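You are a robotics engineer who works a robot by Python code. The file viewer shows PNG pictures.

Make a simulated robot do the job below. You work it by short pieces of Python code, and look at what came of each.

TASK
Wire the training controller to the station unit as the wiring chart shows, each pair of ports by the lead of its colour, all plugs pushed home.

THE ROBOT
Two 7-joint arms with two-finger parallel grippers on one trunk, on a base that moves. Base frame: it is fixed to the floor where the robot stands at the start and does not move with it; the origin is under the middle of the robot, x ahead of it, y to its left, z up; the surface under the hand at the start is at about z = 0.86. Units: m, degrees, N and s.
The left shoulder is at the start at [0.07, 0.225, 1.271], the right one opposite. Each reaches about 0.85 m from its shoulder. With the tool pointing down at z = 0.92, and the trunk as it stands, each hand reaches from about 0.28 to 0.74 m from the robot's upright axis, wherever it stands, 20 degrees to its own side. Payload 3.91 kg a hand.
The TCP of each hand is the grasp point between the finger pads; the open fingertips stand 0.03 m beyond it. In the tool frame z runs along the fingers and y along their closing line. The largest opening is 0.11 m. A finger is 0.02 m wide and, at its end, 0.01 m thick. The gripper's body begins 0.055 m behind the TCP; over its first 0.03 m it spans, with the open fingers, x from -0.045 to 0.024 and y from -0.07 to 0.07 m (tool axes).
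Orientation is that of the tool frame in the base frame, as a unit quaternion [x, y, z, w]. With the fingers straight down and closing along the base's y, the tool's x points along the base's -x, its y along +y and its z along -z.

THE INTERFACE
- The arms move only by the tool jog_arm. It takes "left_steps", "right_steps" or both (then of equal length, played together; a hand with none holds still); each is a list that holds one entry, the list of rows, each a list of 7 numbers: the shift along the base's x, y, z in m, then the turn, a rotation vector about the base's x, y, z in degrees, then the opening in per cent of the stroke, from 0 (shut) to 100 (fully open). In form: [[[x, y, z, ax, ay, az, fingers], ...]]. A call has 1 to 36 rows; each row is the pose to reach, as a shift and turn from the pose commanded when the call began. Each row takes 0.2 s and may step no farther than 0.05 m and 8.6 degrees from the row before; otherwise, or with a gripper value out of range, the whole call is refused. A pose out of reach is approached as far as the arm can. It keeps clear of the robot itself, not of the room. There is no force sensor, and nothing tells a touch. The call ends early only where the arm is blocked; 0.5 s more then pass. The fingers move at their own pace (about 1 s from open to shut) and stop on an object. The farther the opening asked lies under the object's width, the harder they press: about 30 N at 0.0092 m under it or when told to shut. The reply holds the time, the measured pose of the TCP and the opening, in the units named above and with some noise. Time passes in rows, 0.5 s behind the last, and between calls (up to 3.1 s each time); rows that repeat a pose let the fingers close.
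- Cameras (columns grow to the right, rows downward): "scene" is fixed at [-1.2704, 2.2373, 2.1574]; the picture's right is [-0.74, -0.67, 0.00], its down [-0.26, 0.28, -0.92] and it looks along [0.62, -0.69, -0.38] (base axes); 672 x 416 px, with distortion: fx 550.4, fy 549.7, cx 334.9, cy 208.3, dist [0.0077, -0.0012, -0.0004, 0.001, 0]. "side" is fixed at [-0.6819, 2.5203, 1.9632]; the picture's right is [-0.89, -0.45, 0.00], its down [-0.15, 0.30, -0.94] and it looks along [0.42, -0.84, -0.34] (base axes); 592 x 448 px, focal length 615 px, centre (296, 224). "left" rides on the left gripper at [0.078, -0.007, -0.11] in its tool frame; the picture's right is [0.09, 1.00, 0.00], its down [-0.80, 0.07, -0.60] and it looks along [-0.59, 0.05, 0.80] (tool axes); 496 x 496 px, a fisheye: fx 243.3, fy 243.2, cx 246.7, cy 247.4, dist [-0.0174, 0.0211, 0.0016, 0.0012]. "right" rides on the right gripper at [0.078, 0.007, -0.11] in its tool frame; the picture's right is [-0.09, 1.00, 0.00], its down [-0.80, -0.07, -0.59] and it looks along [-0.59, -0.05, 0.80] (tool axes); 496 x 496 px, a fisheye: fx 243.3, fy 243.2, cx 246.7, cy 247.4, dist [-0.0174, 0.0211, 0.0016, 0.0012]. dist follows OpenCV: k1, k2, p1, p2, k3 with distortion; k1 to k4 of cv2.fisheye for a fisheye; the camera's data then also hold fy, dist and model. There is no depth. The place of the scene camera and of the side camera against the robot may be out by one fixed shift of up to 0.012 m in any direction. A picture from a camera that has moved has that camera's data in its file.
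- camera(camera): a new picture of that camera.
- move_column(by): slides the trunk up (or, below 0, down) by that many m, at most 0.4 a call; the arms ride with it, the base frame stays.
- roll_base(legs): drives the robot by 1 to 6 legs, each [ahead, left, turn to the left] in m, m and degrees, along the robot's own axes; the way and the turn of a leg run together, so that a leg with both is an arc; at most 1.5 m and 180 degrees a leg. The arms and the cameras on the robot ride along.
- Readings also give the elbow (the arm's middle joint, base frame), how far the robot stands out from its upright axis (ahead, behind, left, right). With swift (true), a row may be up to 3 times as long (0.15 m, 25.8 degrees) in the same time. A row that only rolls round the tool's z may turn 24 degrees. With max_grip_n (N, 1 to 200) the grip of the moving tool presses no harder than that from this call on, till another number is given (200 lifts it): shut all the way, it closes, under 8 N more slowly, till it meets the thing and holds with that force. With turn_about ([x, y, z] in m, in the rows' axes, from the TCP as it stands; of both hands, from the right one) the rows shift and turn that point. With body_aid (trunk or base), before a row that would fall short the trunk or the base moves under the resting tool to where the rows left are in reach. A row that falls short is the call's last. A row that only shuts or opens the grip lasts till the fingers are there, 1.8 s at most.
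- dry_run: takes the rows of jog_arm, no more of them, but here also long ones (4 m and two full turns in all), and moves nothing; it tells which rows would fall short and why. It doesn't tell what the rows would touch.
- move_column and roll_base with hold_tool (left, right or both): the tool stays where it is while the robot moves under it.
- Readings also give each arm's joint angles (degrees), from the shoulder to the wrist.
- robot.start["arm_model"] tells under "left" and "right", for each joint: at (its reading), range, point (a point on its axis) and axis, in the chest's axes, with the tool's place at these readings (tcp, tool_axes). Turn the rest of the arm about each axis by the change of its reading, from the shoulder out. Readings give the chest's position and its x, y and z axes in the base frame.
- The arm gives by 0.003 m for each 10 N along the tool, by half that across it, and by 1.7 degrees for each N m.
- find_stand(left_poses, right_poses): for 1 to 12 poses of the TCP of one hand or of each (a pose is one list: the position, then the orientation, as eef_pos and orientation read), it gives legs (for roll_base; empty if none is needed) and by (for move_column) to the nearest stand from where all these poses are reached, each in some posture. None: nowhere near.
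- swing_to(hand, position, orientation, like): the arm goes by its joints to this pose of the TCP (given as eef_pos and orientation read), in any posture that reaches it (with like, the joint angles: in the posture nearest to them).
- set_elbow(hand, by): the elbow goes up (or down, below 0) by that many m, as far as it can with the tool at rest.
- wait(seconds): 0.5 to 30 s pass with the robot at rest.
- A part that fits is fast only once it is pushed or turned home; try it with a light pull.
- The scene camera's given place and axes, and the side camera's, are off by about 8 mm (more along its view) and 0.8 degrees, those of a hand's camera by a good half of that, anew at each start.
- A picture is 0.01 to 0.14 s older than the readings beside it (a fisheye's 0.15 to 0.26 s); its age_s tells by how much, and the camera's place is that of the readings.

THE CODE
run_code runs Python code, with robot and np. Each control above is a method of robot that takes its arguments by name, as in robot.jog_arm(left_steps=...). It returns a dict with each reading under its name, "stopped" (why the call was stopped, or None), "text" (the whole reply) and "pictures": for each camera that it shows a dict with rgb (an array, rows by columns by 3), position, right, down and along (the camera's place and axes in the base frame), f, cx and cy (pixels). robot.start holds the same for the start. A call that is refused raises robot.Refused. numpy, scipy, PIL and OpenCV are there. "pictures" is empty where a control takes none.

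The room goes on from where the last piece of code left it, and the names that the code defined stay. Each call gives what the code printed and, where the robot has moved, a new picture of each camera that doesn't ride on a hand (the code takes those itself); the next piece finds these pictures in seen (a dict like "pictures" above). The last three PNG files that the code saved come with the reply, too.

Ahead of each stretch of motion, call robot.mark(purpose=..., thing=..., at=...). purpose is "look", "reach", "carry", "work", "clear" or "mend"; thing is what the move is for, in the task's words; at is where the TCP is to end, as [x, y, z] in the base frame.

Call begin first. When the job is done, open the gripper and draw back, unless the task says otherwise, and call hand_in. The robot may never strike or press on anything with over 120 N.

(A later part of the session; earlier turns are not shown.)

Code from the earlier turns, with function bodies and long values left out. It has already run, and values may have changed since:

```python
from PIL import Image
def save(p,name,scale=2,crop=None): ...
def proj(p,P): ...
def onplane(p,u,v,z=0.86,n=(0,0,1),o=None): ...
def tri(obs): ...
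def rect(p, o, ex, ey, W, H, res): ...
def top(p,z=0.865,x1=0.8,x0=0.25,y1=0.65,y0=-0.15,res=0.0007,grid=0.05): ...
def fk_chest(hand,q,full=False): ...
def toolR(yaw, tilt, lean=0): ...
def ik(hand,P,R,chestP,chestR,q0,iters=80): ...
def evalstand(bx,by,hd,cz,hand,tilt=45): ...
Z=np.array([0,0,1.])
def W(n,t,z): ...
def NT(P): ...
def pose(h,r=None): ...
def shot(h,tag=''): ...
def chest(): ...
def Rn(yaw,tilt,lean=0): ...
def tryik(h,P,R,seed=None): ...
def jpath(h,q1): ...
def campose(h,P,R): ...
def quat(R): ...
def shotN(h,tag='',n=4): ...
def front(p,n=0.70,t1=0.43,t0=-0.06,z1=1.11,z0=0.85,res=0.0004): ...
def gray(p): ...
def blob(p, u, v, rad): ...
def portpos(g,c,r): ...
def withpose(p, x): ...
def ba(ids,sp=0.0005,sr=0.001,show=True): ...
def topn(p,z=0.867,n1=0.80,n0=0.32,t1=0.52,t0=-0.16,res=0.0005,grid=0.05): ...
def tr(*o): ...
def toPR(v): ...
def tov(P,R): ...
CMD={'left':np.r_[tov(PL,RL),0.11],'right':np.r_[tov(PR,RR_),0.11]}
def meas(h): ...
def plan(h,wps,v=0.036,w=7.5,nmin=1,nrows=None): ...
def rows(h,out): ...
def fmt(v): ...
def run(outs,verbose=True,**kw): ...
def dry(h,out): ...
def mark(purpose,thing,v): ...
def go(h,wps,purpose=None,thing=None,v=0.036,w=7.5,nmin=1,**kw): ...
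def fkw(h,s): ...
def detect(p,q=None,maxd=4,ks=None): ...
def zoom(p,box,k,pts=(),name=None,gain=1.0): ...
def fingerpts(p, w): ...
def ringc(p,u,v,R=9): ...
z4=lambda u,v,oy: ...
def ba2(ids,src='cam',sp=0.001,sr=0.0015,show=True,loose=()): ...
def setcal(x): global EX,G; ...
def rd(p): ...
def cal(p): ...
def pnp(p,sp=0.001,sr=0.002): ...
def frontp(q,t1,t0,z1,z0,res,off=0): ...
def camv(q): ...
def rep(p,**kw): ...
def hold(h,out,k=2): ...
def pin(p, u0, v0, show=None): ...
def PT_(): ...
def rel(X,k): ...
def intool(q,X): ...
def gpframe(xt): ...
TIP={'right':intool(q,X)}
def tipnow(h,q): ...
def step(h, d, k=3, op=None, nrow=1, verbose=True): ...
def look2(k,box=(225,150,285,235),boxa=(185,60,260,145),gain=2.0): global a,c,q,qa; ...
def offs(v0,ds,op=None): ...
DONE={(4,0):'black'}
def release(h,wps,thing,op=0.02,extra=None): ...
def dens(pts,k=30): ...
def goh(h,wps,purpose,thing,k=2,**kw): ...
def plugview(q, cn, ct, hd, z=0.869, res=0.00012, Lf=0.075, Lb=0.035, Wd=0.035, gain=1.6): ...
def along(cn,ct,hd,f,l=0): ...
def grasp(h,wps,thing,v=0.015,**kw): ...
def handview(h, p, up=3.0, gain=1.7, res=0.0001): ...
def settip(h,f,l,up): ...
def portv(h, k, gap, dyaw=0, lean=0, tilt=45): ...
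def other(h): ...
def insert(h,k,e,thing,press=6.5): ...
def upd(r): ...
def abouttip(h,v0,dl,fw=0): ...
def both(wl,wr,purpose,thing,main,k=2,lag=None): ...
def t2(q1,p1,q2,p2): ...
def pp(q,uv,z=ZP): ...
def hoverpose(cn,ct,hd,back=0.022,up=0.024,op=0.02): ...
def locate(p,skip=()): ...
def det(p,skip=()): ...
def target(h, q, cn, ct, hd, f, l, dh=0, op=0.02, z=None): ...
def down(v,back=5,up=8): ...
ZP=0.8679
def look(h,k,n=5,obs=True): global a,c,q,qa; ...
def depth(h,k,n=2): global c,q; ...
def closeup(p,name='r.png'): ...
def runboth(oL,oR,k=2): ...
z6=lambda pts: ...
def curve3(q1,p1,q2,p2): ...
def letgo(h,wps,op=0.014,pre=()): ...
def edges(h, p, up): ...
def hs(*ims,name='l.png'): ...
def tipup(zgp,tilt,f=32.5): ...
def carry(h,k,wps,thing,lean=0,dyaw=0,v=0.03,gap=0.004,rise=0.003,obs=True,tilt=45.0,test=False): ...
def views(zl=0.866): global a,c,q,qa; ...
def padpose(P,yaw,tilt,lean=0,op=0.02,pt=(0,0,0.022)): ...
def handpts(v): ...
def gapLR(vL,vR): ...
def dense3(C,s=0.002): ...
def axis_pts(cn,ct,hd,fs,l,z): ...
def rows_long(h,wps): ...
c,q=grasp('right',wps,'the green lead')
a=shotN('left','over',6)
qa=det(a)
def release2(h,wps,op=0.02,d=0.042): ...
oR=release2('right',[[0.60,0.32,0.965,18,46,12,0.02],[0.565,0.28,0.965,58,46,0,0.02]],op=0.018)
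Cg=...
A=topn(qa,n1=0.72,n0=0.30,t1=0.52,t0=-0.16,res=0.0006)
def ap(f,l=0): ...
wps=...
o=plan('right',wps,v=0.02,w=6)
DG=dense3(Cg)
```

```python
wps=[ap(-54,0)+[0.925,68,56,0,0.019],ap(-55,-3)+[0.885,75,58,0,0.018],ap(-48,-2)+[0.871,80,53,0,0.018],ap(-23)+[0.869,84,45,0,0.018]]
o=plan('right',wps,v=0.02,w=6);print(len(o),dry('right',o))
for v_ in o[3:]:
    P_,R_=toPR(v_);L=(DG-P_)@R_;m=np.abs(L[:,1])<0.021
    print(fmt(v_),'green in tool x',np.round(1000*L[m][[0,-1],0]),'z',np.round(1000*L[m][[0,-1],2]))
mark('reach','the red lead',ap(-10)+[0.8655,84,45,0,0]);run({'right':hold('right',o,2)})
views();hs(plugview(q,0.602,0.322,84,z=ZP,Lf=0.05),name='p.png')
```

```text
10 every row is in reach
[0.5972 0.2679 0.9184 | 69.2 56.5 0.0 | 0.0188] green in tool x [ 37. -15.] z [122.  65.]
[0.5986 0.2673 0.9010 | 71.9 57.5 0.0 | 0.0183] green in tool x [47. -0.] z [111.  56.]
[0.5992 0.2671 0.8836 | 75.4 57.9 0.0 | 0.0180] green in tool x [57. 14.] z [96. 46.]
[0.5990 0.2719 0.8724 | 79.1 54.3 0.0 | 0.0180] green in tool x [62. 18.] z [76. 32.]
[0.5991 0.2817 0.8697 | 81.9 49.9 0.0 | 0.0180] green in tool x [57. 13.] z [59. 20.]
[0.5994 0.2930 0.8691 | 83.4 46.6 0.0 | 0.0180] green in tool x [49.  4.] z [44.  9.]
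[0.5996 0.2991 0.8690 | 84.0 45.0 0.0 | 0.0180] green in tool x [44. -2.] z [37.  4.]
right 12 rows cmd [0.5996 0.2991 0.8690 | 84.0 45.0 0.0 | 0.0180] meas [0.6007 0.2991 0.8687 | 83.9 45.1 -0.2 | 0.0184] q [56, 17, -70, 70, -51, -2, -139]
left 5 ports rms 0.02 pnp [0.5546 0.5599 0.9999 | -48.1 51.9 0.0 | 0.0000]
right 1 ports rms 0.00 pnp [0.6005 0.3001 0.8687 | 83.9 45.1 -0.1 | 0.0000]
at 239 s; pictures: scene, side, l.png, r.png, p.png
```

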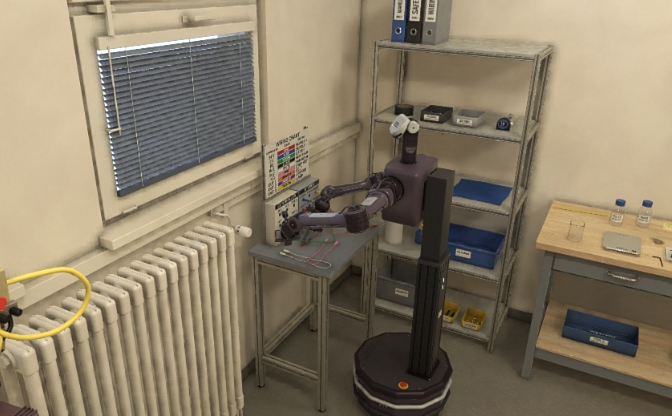

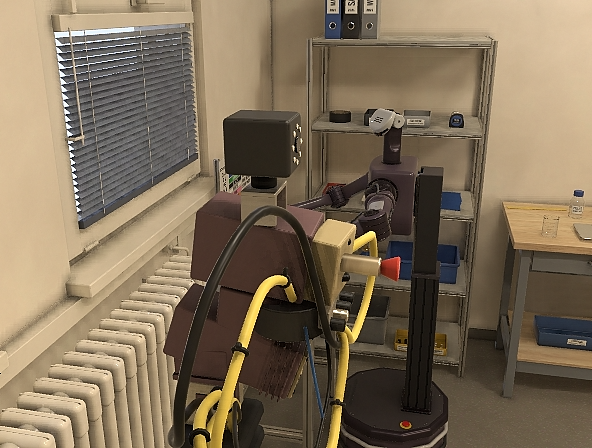

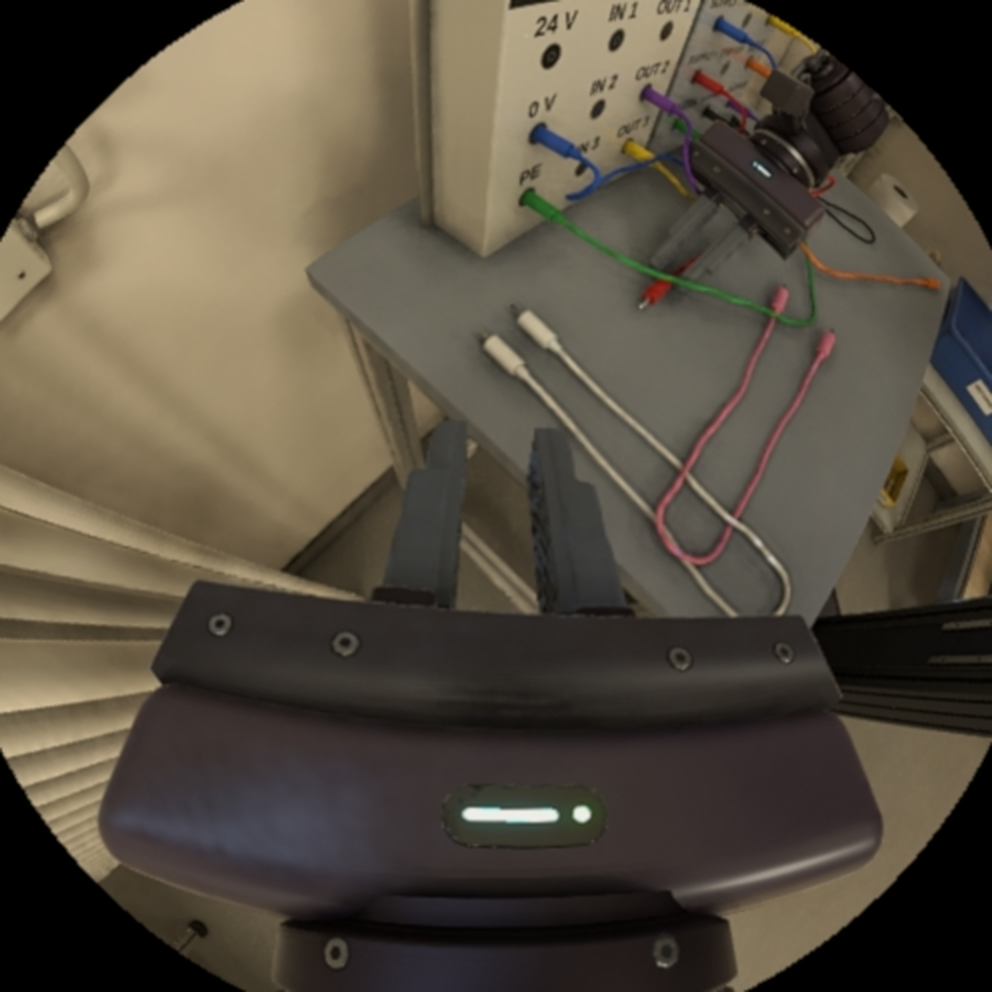

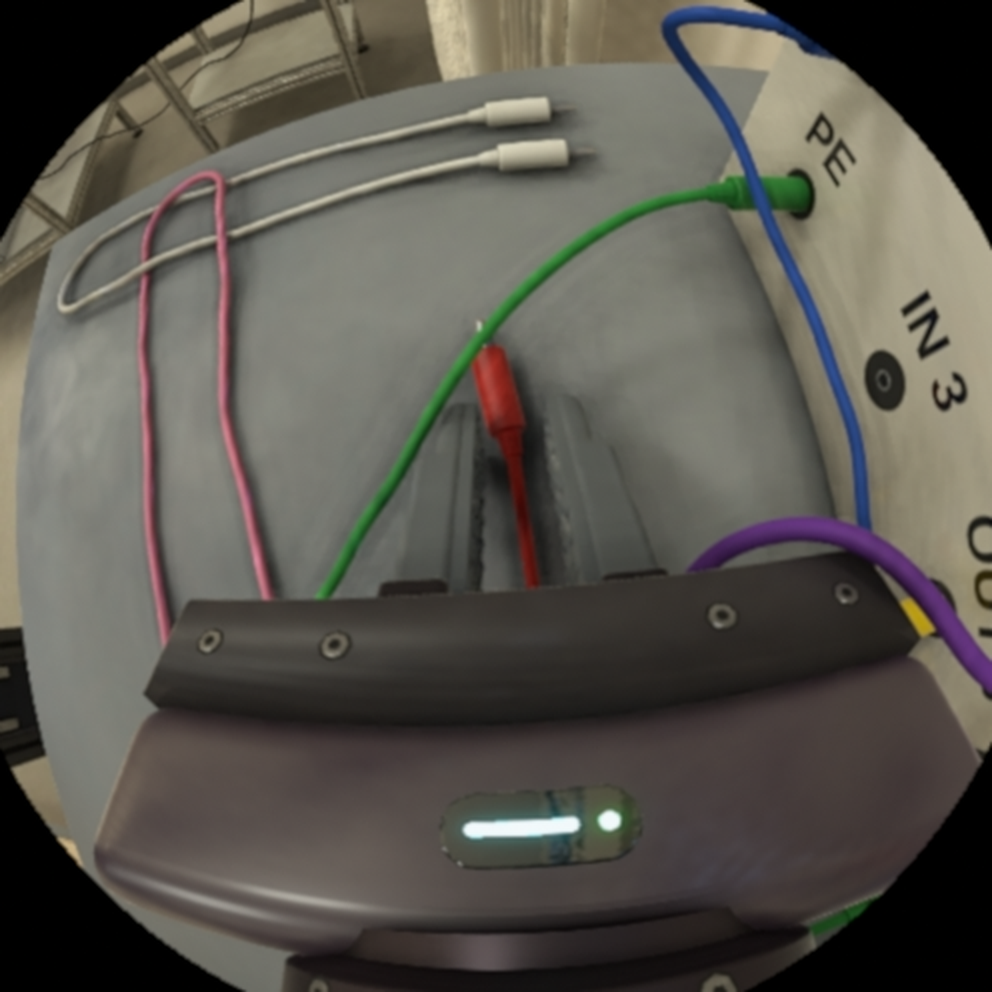

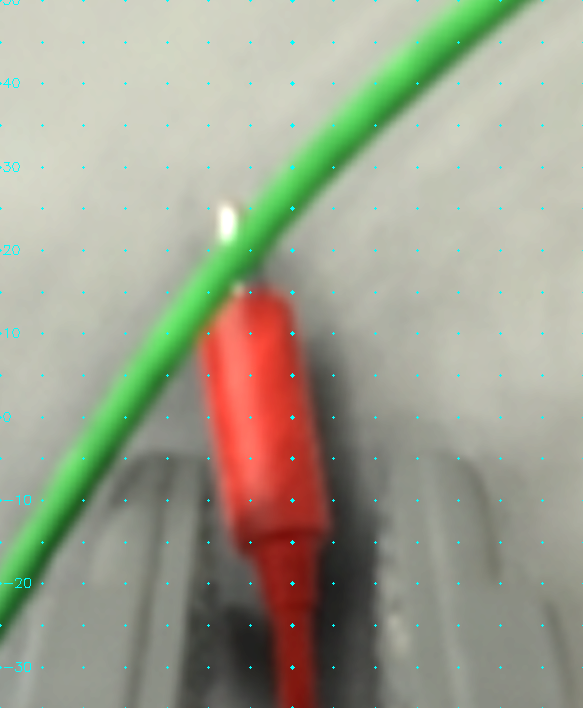

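```python
P1=[W(*along(0.602,0.322,84,f,l),ZP) for f,l in [(-22.5,0.2),(-13.5,1.5),(14.3,5.8),(26.9,7.9)]]
zoom(a,(310,125,355,160),24,proj(qa,P1),name='r.png',gain=1.5);print(24*(proj(qa,P1[1]+0.001*Z)-proj(qa,P1[1])))
print(t2(q,(478,322),qa,(639,308)),t2(q,(489,349),qa,(648,297)),t2(q,(509,425),qa,(667,283)))
```

```text
[ 5.11933046 -8.89772717]
(array([0.5971, 0.3482, 0.8664]), np.float64(0.5)) (array([0.5987, 0.3355, 0.8695]), np.float64(0.2)) (array([0.5989, 0.3083, 0.8692]), np.float64(1.8))
at 239 s; pictures: r.png
```

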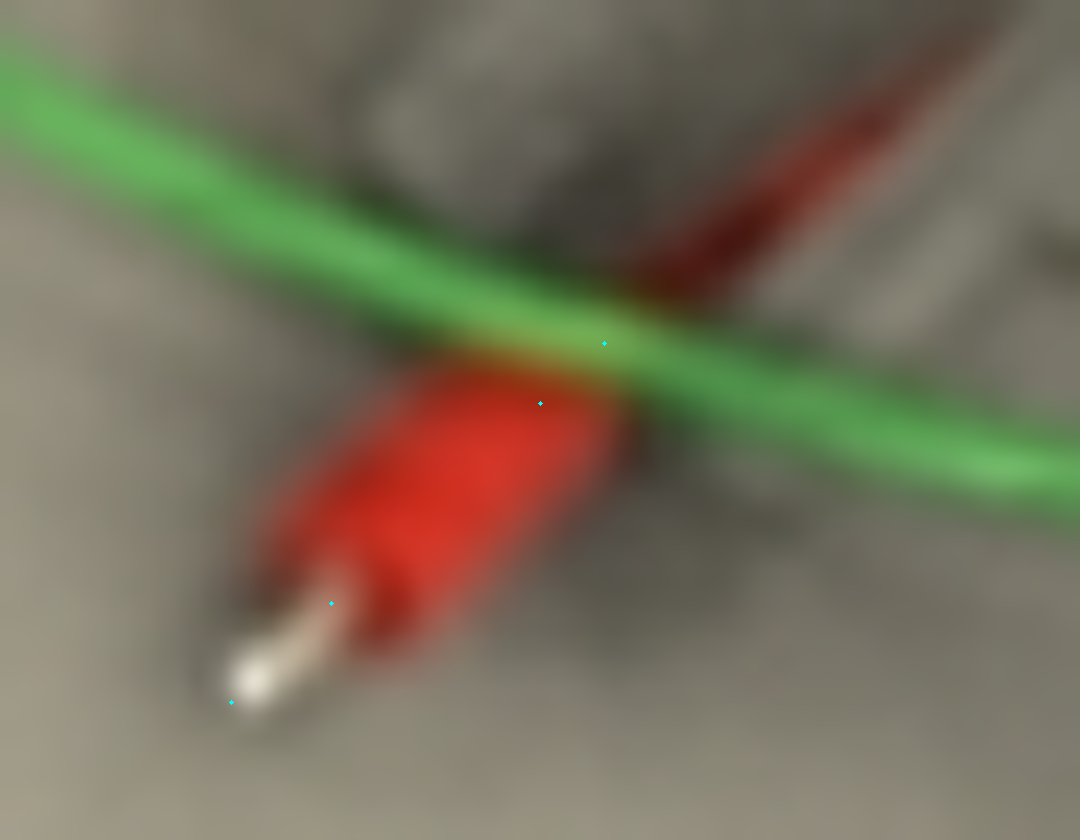

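```python
v=target('right',q,0.602,0.322,84,27.2,2.7,7.5,op=0.018,z=0.8655);print(fmt(v))
mid=(CMD['right']+v)/2;mid[2]=0.868;mid[3]=v[3]-2
c,q=grasp('right',[mid,v],'the red lead')
hs(handview('right',c,1.8),name='p.png');save(c,'r.png');a=shotN('left','over',4);qa=det(a);zoom(a,(270,10,440,180),6,name='l.png',gain=1.4)
```

```text
[0.5981 0.3158 0.8655 | 91.5 45.0 0.0 | 0.0180]
right 6 rows cmd [0.5981 0.3158 0.8655 | 91.5 45.0 0.0 | 0.0000] meas [0.5985 0.3148 0.8655 | 91.0 45.2 -0.1 | 0.0105] q [59, 12, -73, 61, -54, 5, -145]
right 1 ports rms 0.00 pnp [0.5985 0.3166 0.8656 | 91.0 45.2 -0.1 | 0.0000]
left 5 ports rms 0.02 pnp [0.5546 0.5600 0.9999 | -48.1 51.9 0.0 | 0.0000]
at 241 s; pictures: scene, side, p.png, r.png, l.png
```

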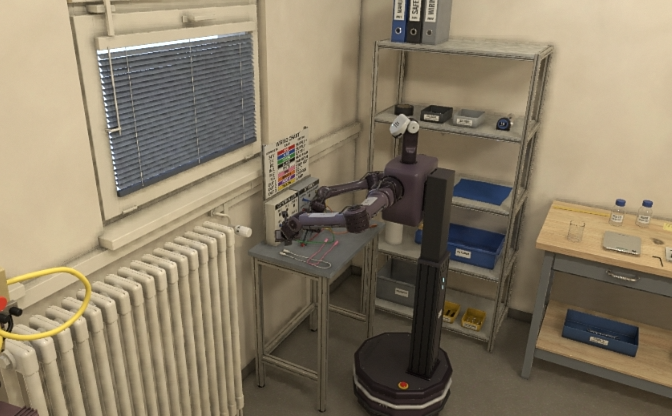

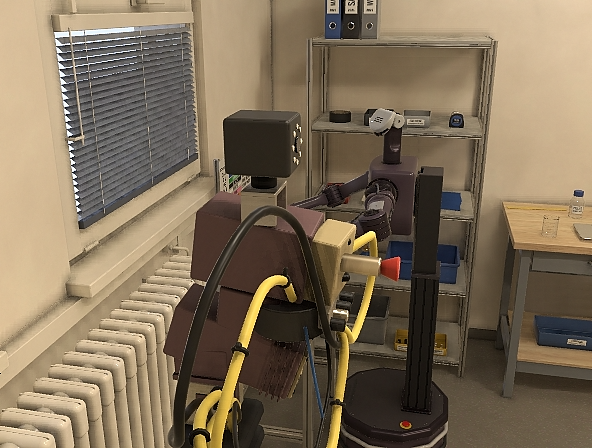

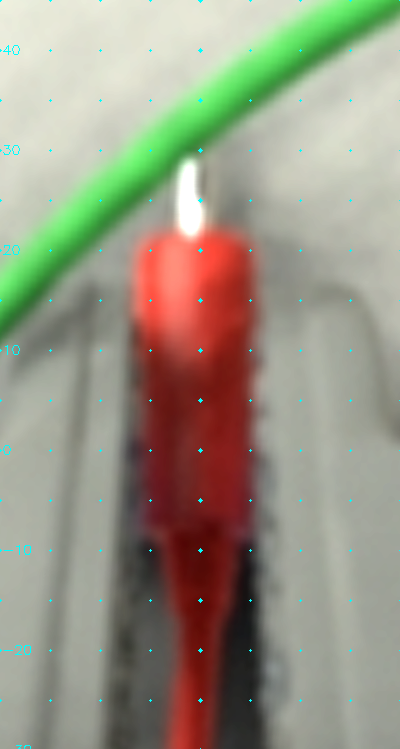

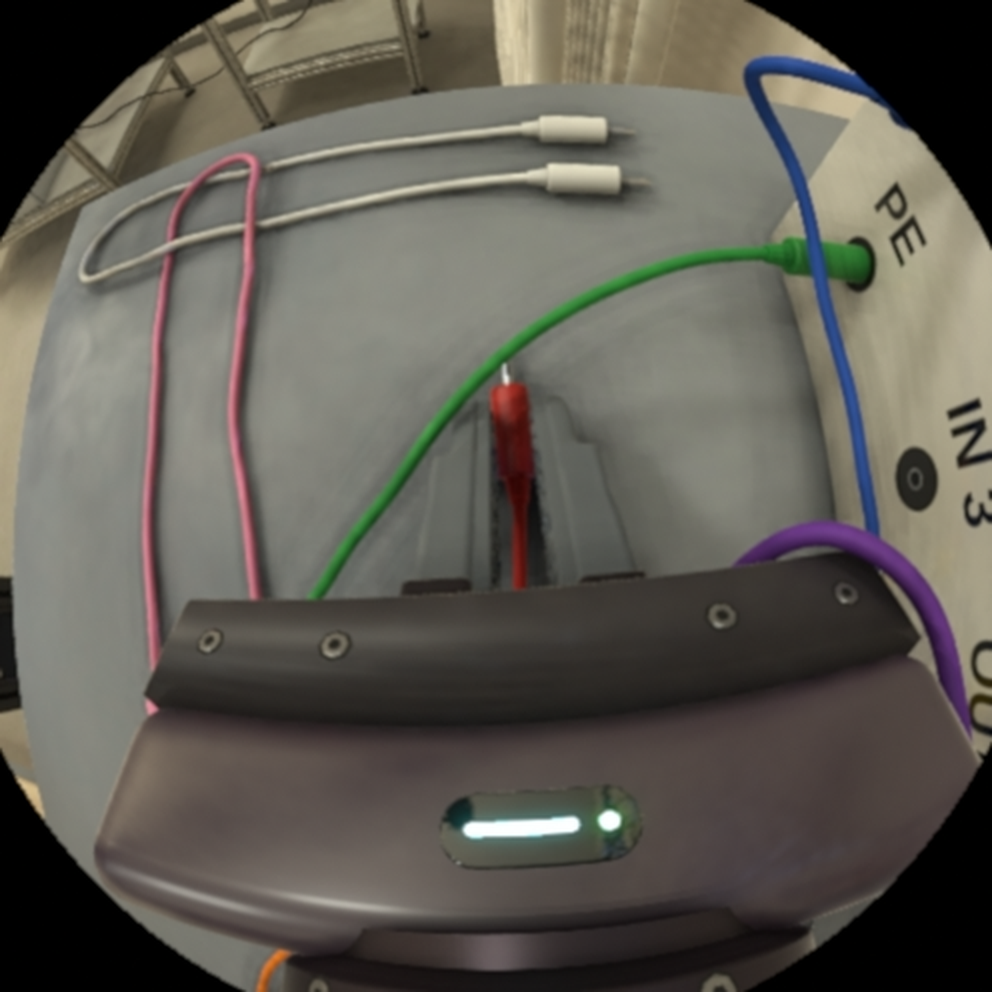

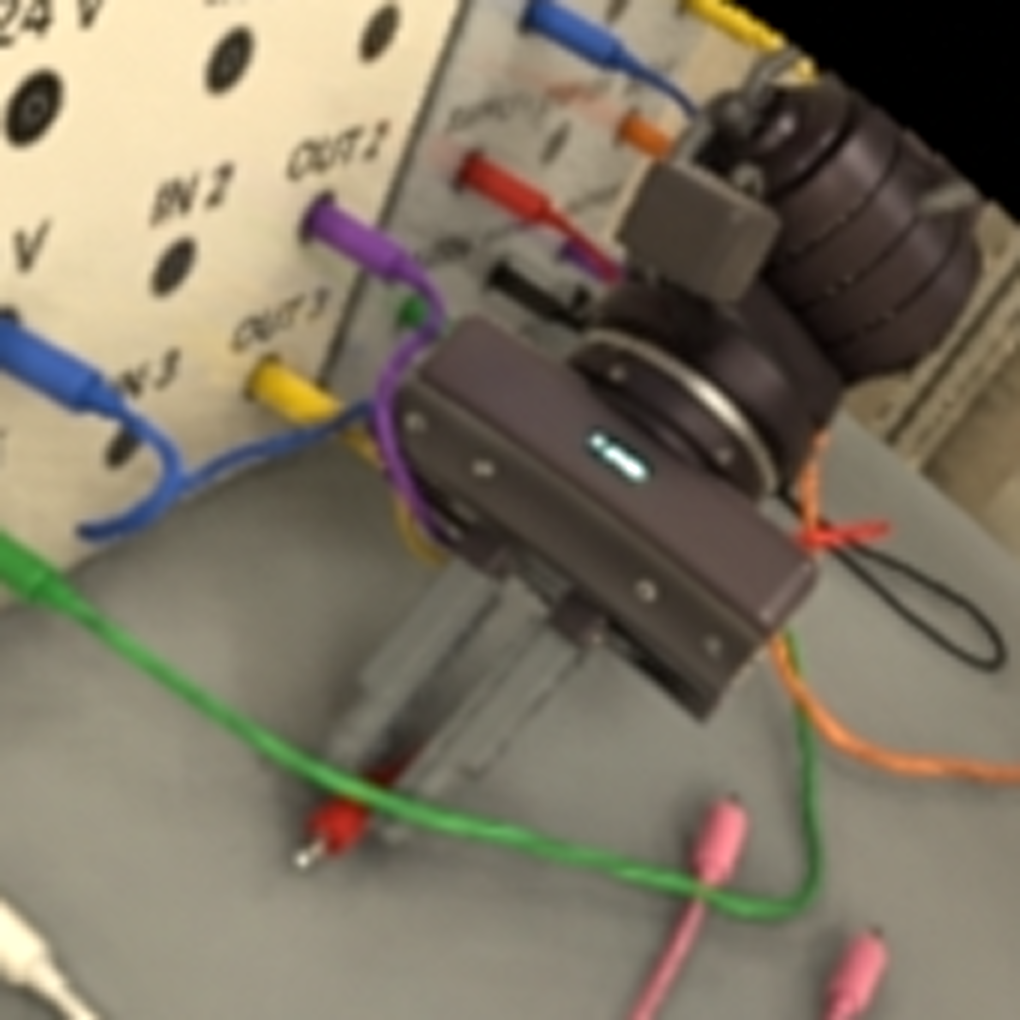

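```python
settip('right',34.0,0.7,1.9)
HR=[0.525,0.15,1.01,42,45,0,0]
oR=plan('right',[[0.595,0.29,0.869,82,49,0,0],[0.591,0.262,0.876,70,55,0,0],[0.575,0.235,0.935,58,52,0,0],[0.545,0.18,0.995,46,46,0,0],HR],v=0.026,w=6.5)
hv=hoverpose(0.4600,0.2155,-82,back=0.022,up=0.026,op=0.019)
oL=plan('left',[[0.50,0.43,0.985,-66,49,0,0.02],[0.458,0.30,0.94,-80,45,0,0.019],hv])
TIPs=TIP['left'].copy();settip('left',33,0.2,1.8)
for nm,v_ in [('pinkB',[0.46,0.22,0.866,-82,45,0,0.02]),('IN3',portv('left',(1,0),0.03)),('IN2',portv('left',(1,1),0.03)),('IN2far',portv('left',(1,1),0.09)),('mid',[0.50,0.28,0.95,-45,45,0,0])]: print(nm,round(gapLR(v_,HR),3))
oLd=np.vstack([[CMD['left']]*6,oL]);n=max(len(oLd),len(oR));print(len(oR),len(oL),[float(round(gapLR(oLd[min(i,len(oLd)-1)],oR[min(i,len(oR)-1)]),2)) for i in range(n)])
print(dry('right',oR))
```

```text
pinkB 0.07
IN3 0.059
IN2 0.058
IN2far 0.058
mid 0.095
13 12 [0.24, 0.25, 0.27, 0.28, 0.28, 0.28, 0.27, 0.25, 0.23, 0.22, 0.21, 0.2, 0.18, 0.16, 0.13, 0.1, 0.09, 0.08]
every row is in reach
at 241 s; pictures: scene, side
```

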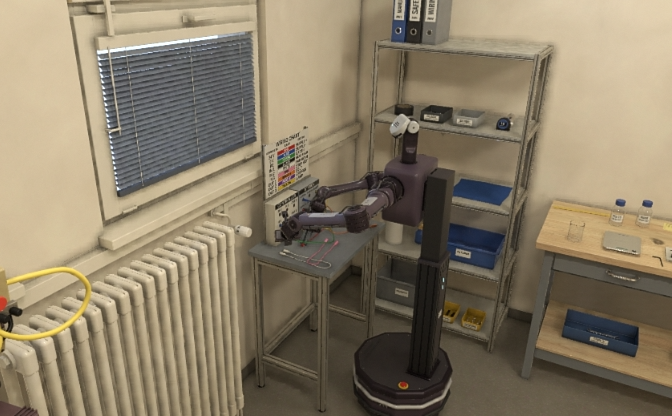

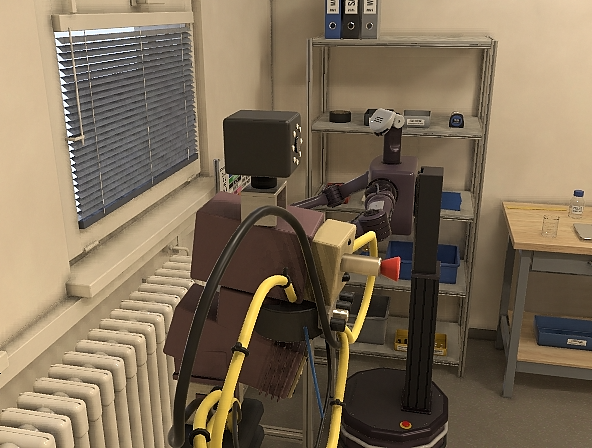

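```python
HR=[0.525,0.142,1.01,42,45,0,0]
oR=plan('right',[[0.595,0.29,0.869,82,49,0,0],[0.591,0.262,0.876,70,55,0,0],[0.575,0.235,0.935,58,52,0,0],[0.545,0.177,0.995,46,46,0,0],HR],v=0.026,w=6.5)
mark('carry','the red lead, held clear',oR[-1]);run({'right':hold('right',oR,1)})
views()
```

```text
right 15 rows cmd [0.5250 0.1420 1.0100 | 42.0 45.0 0.0 | 0.0000] meas [0.5246 0.1427 1.0117 | 41.9 45.2 0.1 | 0.0106] q [42, 50, -48, 130, -61, -36, -84]
left 5 ports rms 0.04 pnp [0.5544 0.5596 1.0004 | -48.1 51.8 0.1 | 0.0000]
right 5 ports rms 0.06 pnp [0.5255 0.1455 1.0100 | 42.3 45.1 0.1 | 0.0000]
at 244 s; pictures: scene, side, l.png, r.png
```

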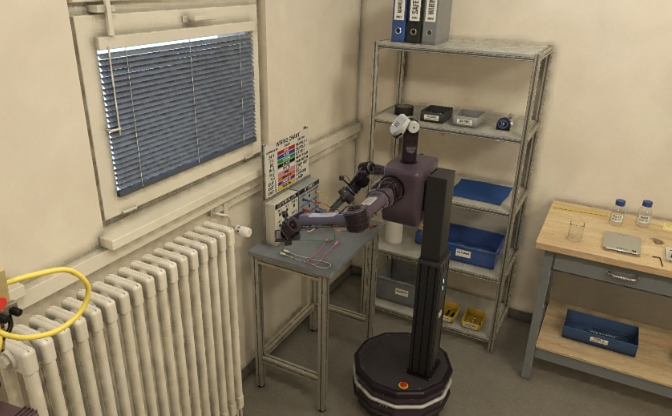

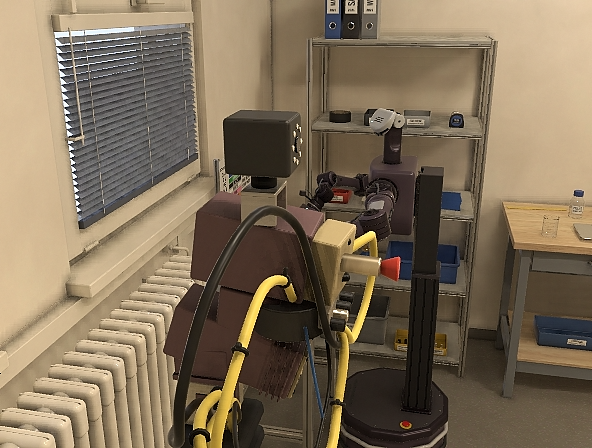

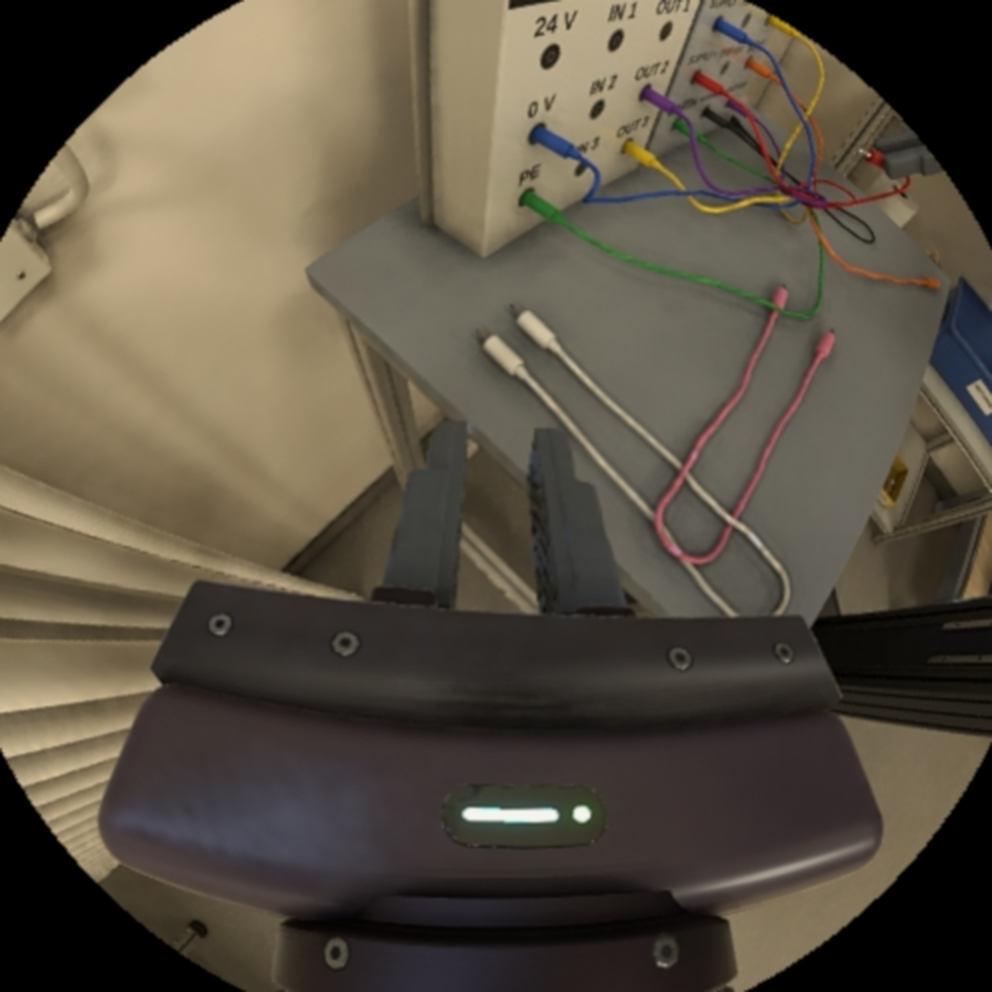

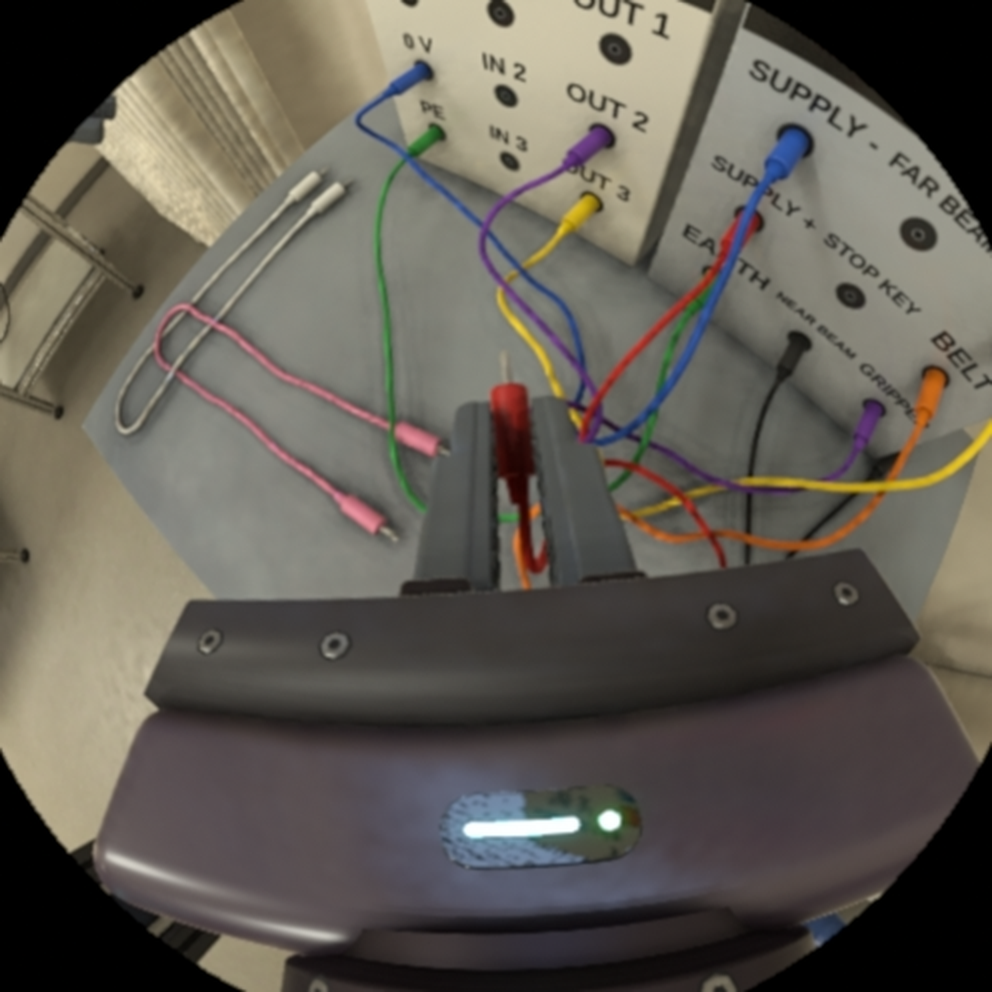

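```python
print('pinkB',pp(q,(398,540)),pp(q,(348,505)))
print('blue');Cb=curve3(q,[(380,101),(361,117),(372,136),(400,155),(440,190),(480,228),(510,262),(545,292),(570,315),(582,360)],qa,[(585,160),(597,170),(598,183),(590,194),(586,200),(600,200),(630,196),(660,193),(690,194),(720,197),(750,199),(775,196)])
c_hold,q_hold=c,q
print(dry('left',oL))
mark('reach','the pink lead',oL[-1]);run({'left':hold('left',oL,2)})
a=shotN('left','hover',4);qa=det(a);save(a,'l.png');hs(plugview(qa,0.4600,0.2155,-82,z=ZP,Lf=0.05),name='p.png')
```

```text
pinkB [0.46357066 0.19064053 0.869     ] [0.45992776 0.23022701 0.869     ]
blue
[0.6685 0.3612 0.9671] 0.2
[0.6542 0.3665 0.9619] 0.2
[0.6566 0.3655 0.9426] 0.2
[0.6585 0.344  0.9309] 0.2
[0.6504 0.3022 0.9234] 0.2
[0.6438 0.2651 0.9142] 0.2
[0.6365 0.2366 0.9073] 0.2
[0.638  0.211  0.8945] 0.2
[0.6385 0.1917 0.8852] 0.2
[0.6145 0.1668 0.8912] 0.1
every row is in reach
left 14 rows cmd [0.4569 0.2373 0.8920 | -82.0 45.0 0.0 | 0.0190] meas [0.4568 0.2341 0.8930 | -82.3 44.7 -0.0 | 0.0195] q [68, 60, -99, 118, -31, 2, -125]
left 0 ports rms 0.00 pnp [0.4568 0.2342 0.8930 | -82.3 44.7 -0.0 | 0.0000]
at 247 s; pictures: scene, side, l.png, p.png
```

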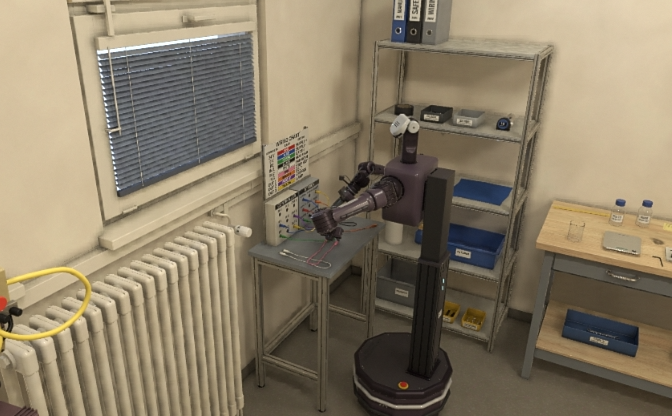

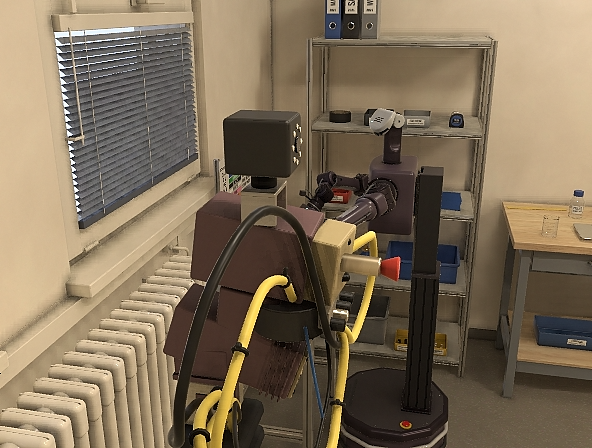

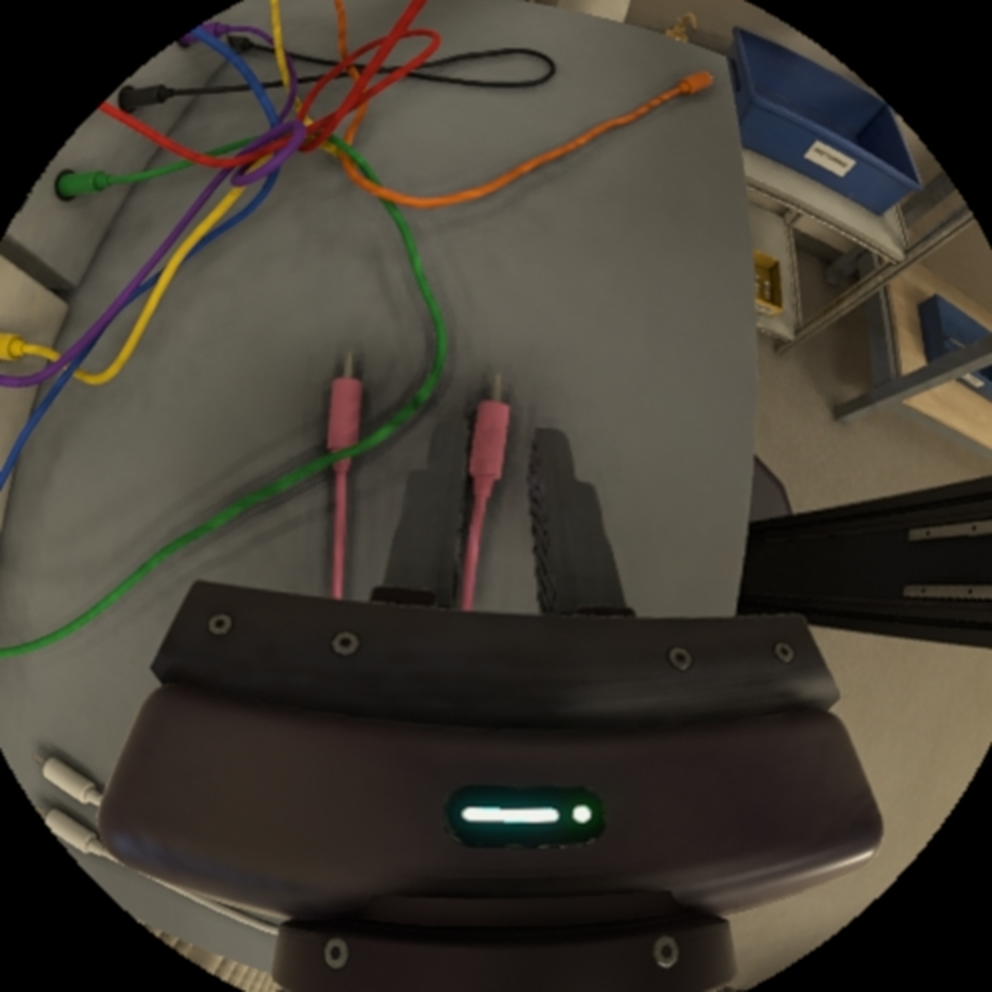

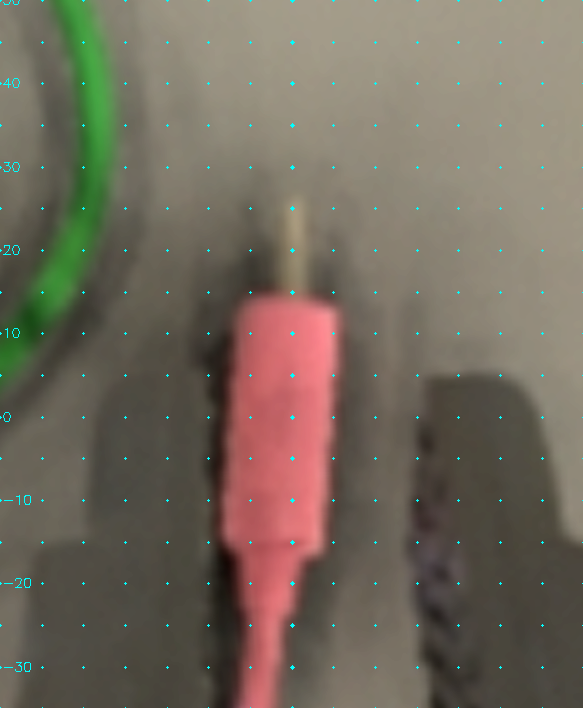

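```python
v=target('left',qa,0.4600,0.2155,-82,26.6,1.8,-3.7,op=0.018,z=0.8655);print(fmt(v))
wps=down(v);o=plan('left',wps,v=0.015,nmin=4);print(dry('left',o))
a,qa=grasp('left',wps,'the pink lead')
hs(handview('left',a,1.8),name='r.png')
```

```text
[0.4610 0.2243 0.8655 | -85.7 45.0 0.0 | 0.0180]
every row is in reach
left 6 rows cmd [0.4610 0.2243 0.8655 | -85.7 45.0 0.0 | 0.0000] meas [0.4607 0.2221 0.8666 | -85.9 44.5 0.1 | 0.0106] q [67, 55, -100, 112, -30, 4, -129]
left 0 ports rms 0.00 pnp [0.4608 0.2221 0.8666 | -85.9 44.5 0.1 | 0.0000]
at 248 s; pictures: scene, side, r.png
```

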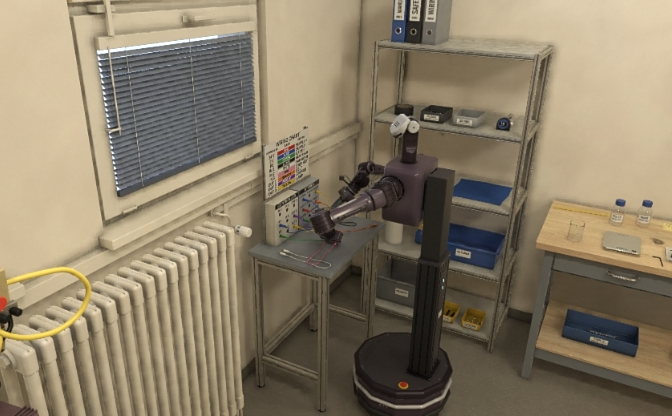

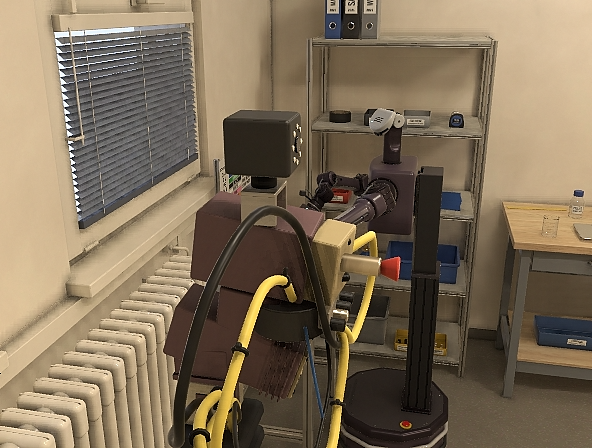

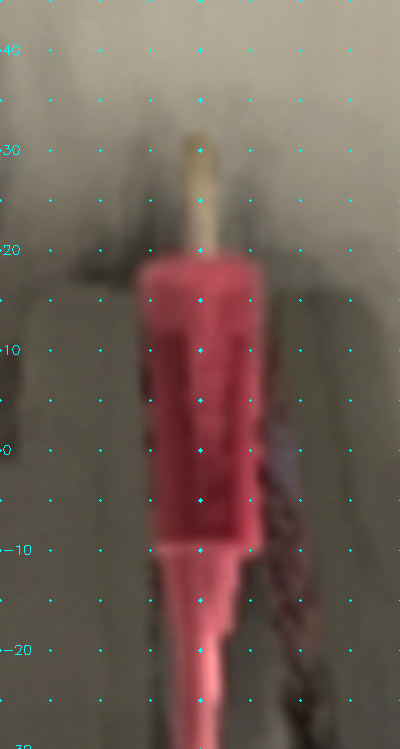

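```python
settip('left',31.7,0.0,1.8)
k=(1,0)
pv=portv('left',k,0.004,lean=-5)
o=plan('left',[[0.463,0.235,0.895,-82,45,0,0],[0.50,0.285,0.945,-52,45,-2,0],[0.575,0.302,0.95,-18,45,-4,0],[0.64,pv[1]+0.001,0.94,-1,45,-5,0],[pv[0]-0.009,pv[1],0.922,pv[3],45,-5,0],[pv[0]-0.003,pv[1],pv[2]+0.003,pv[3],45,-5,0],pv],v=0.026)
t=dry('left',np.vstack([o,offs(pv,[(15,0,0),(34,0,0)])]));print(len(o),t,min(gapLR(v_,CMD['right']) for v_ in o))
if 'every row' in t:
    mark('carry','the pink lead',pv);run({'left':hold('left',o,2)});e=look('left',k);save(c,'l.png')
```

```text
17 every row is in reach 0.07380915091975553
left 19 rows cmd [0.6756 0.2938 0.9048 | 0.7 45.0 -5.0 | 0.0000] meas [0.6761 0.2927 0.9071 | 0.4 44.7 -5.0 | 0.0106] q [68, 40, -90, 98, -37, -49, -56]
tip [-3.02 -0.82  1.07] [0.6766 0.2932 0.9060 | 0.3 44.7 -5.0 | 0.0000] 2 ports rms 0.01
obs box 207 35 4 ports rms 0.07 1 mm up = px [-0.4 -4.9]
at 252 s; pictures: scene, side, r.png, l.png
```

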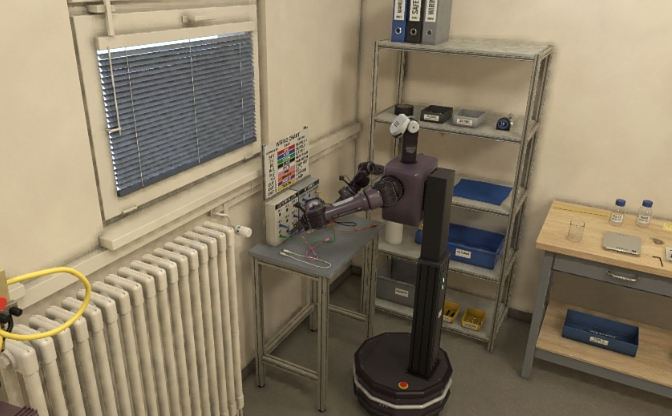

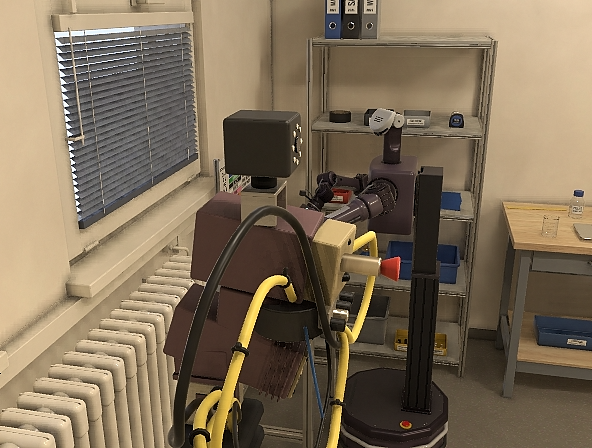

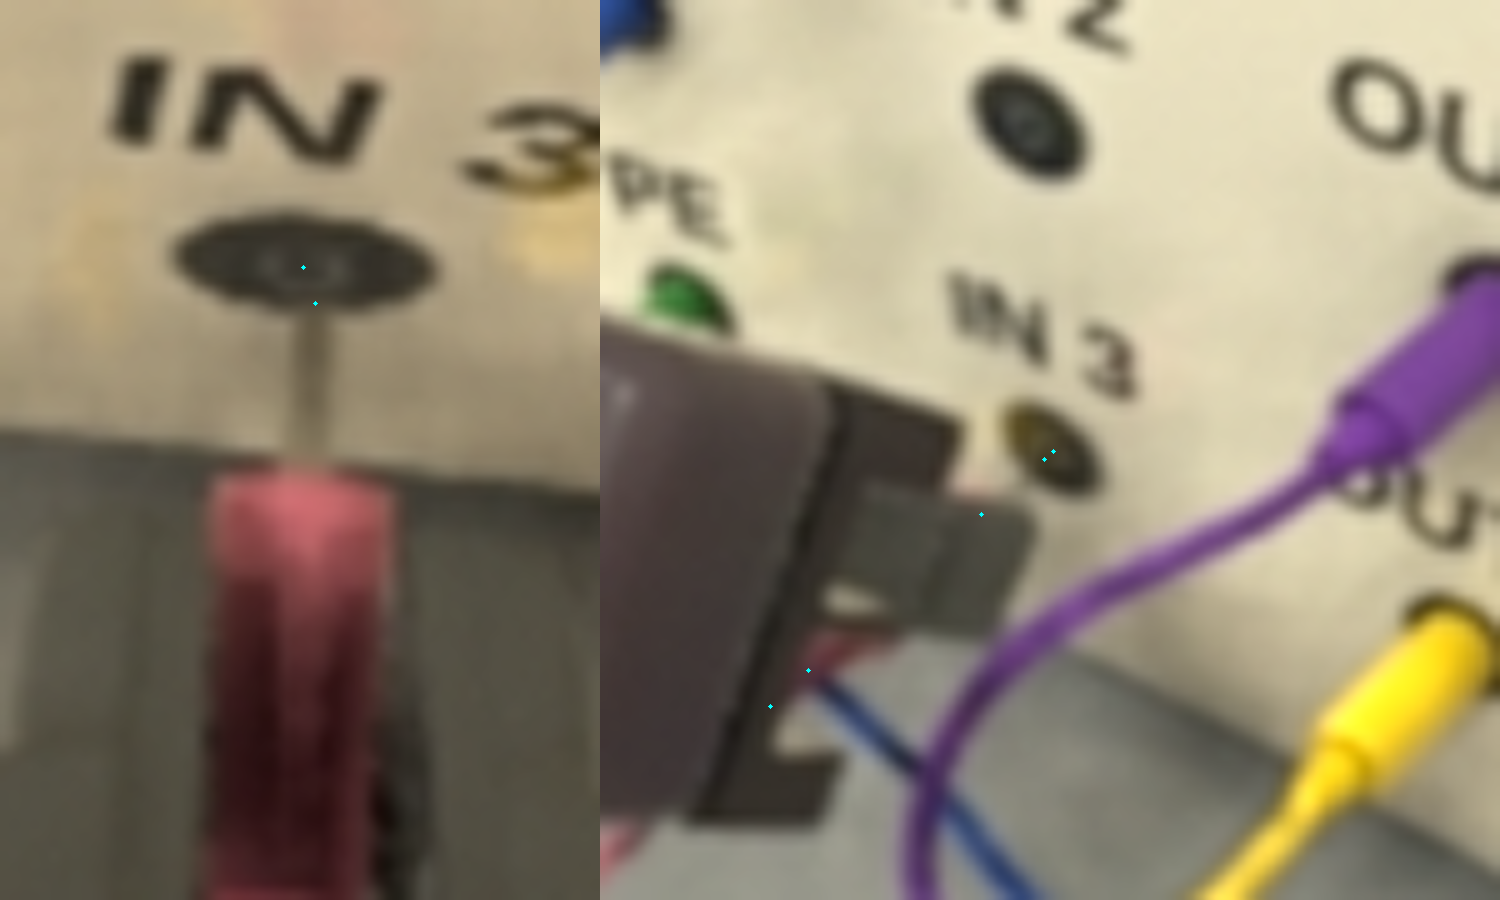

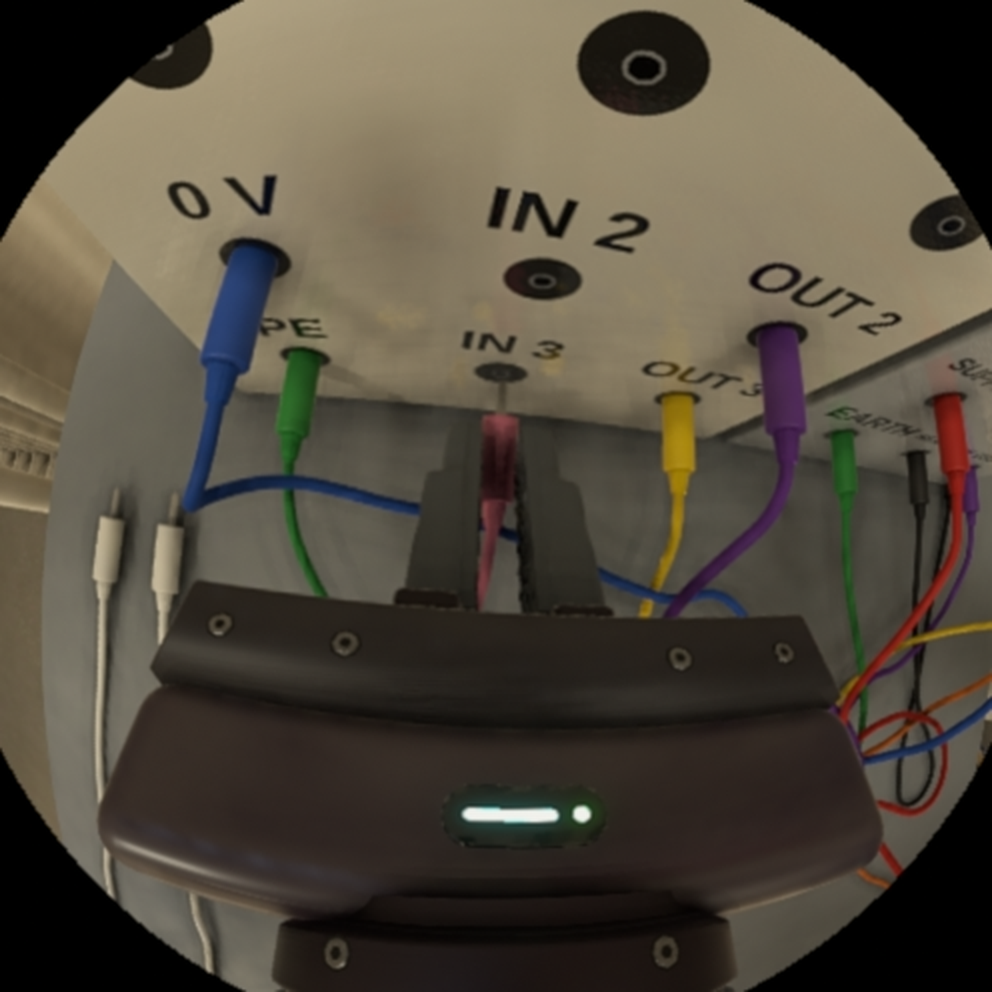

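```python
ok=insert('left',k,e+np.array([0,0,0.2]),'the pink lead')
if ok: DONE[k]='pink'
a=shotN('left','in',4);closeup(a,'l.png')
c=shotN('right','over',6);q=det(c);save(c,'r.png')
```

```text
left 6 rows cmd [0.6856 0.2948 0.9035 | 0.7 45.0 -5.0 | 0.0000] meas [0.6801 0.2930 0.9054 | 0.5 44.3 -4.7 | 0.0106] q [68, 39, -90, 96, -37, -48, -56]
  tip [ 0.94 -0.48 -0.93] 2 ports rms 0.01 tilt 44.3
NOT ENTERED
right 4 ports rms 0.08 pnp [0.5239 0.1423 1.0109 | 42.0 45.2 0.1 | 0.0000]
at 254 s; pictures: scene, side, l.png, r.png
```

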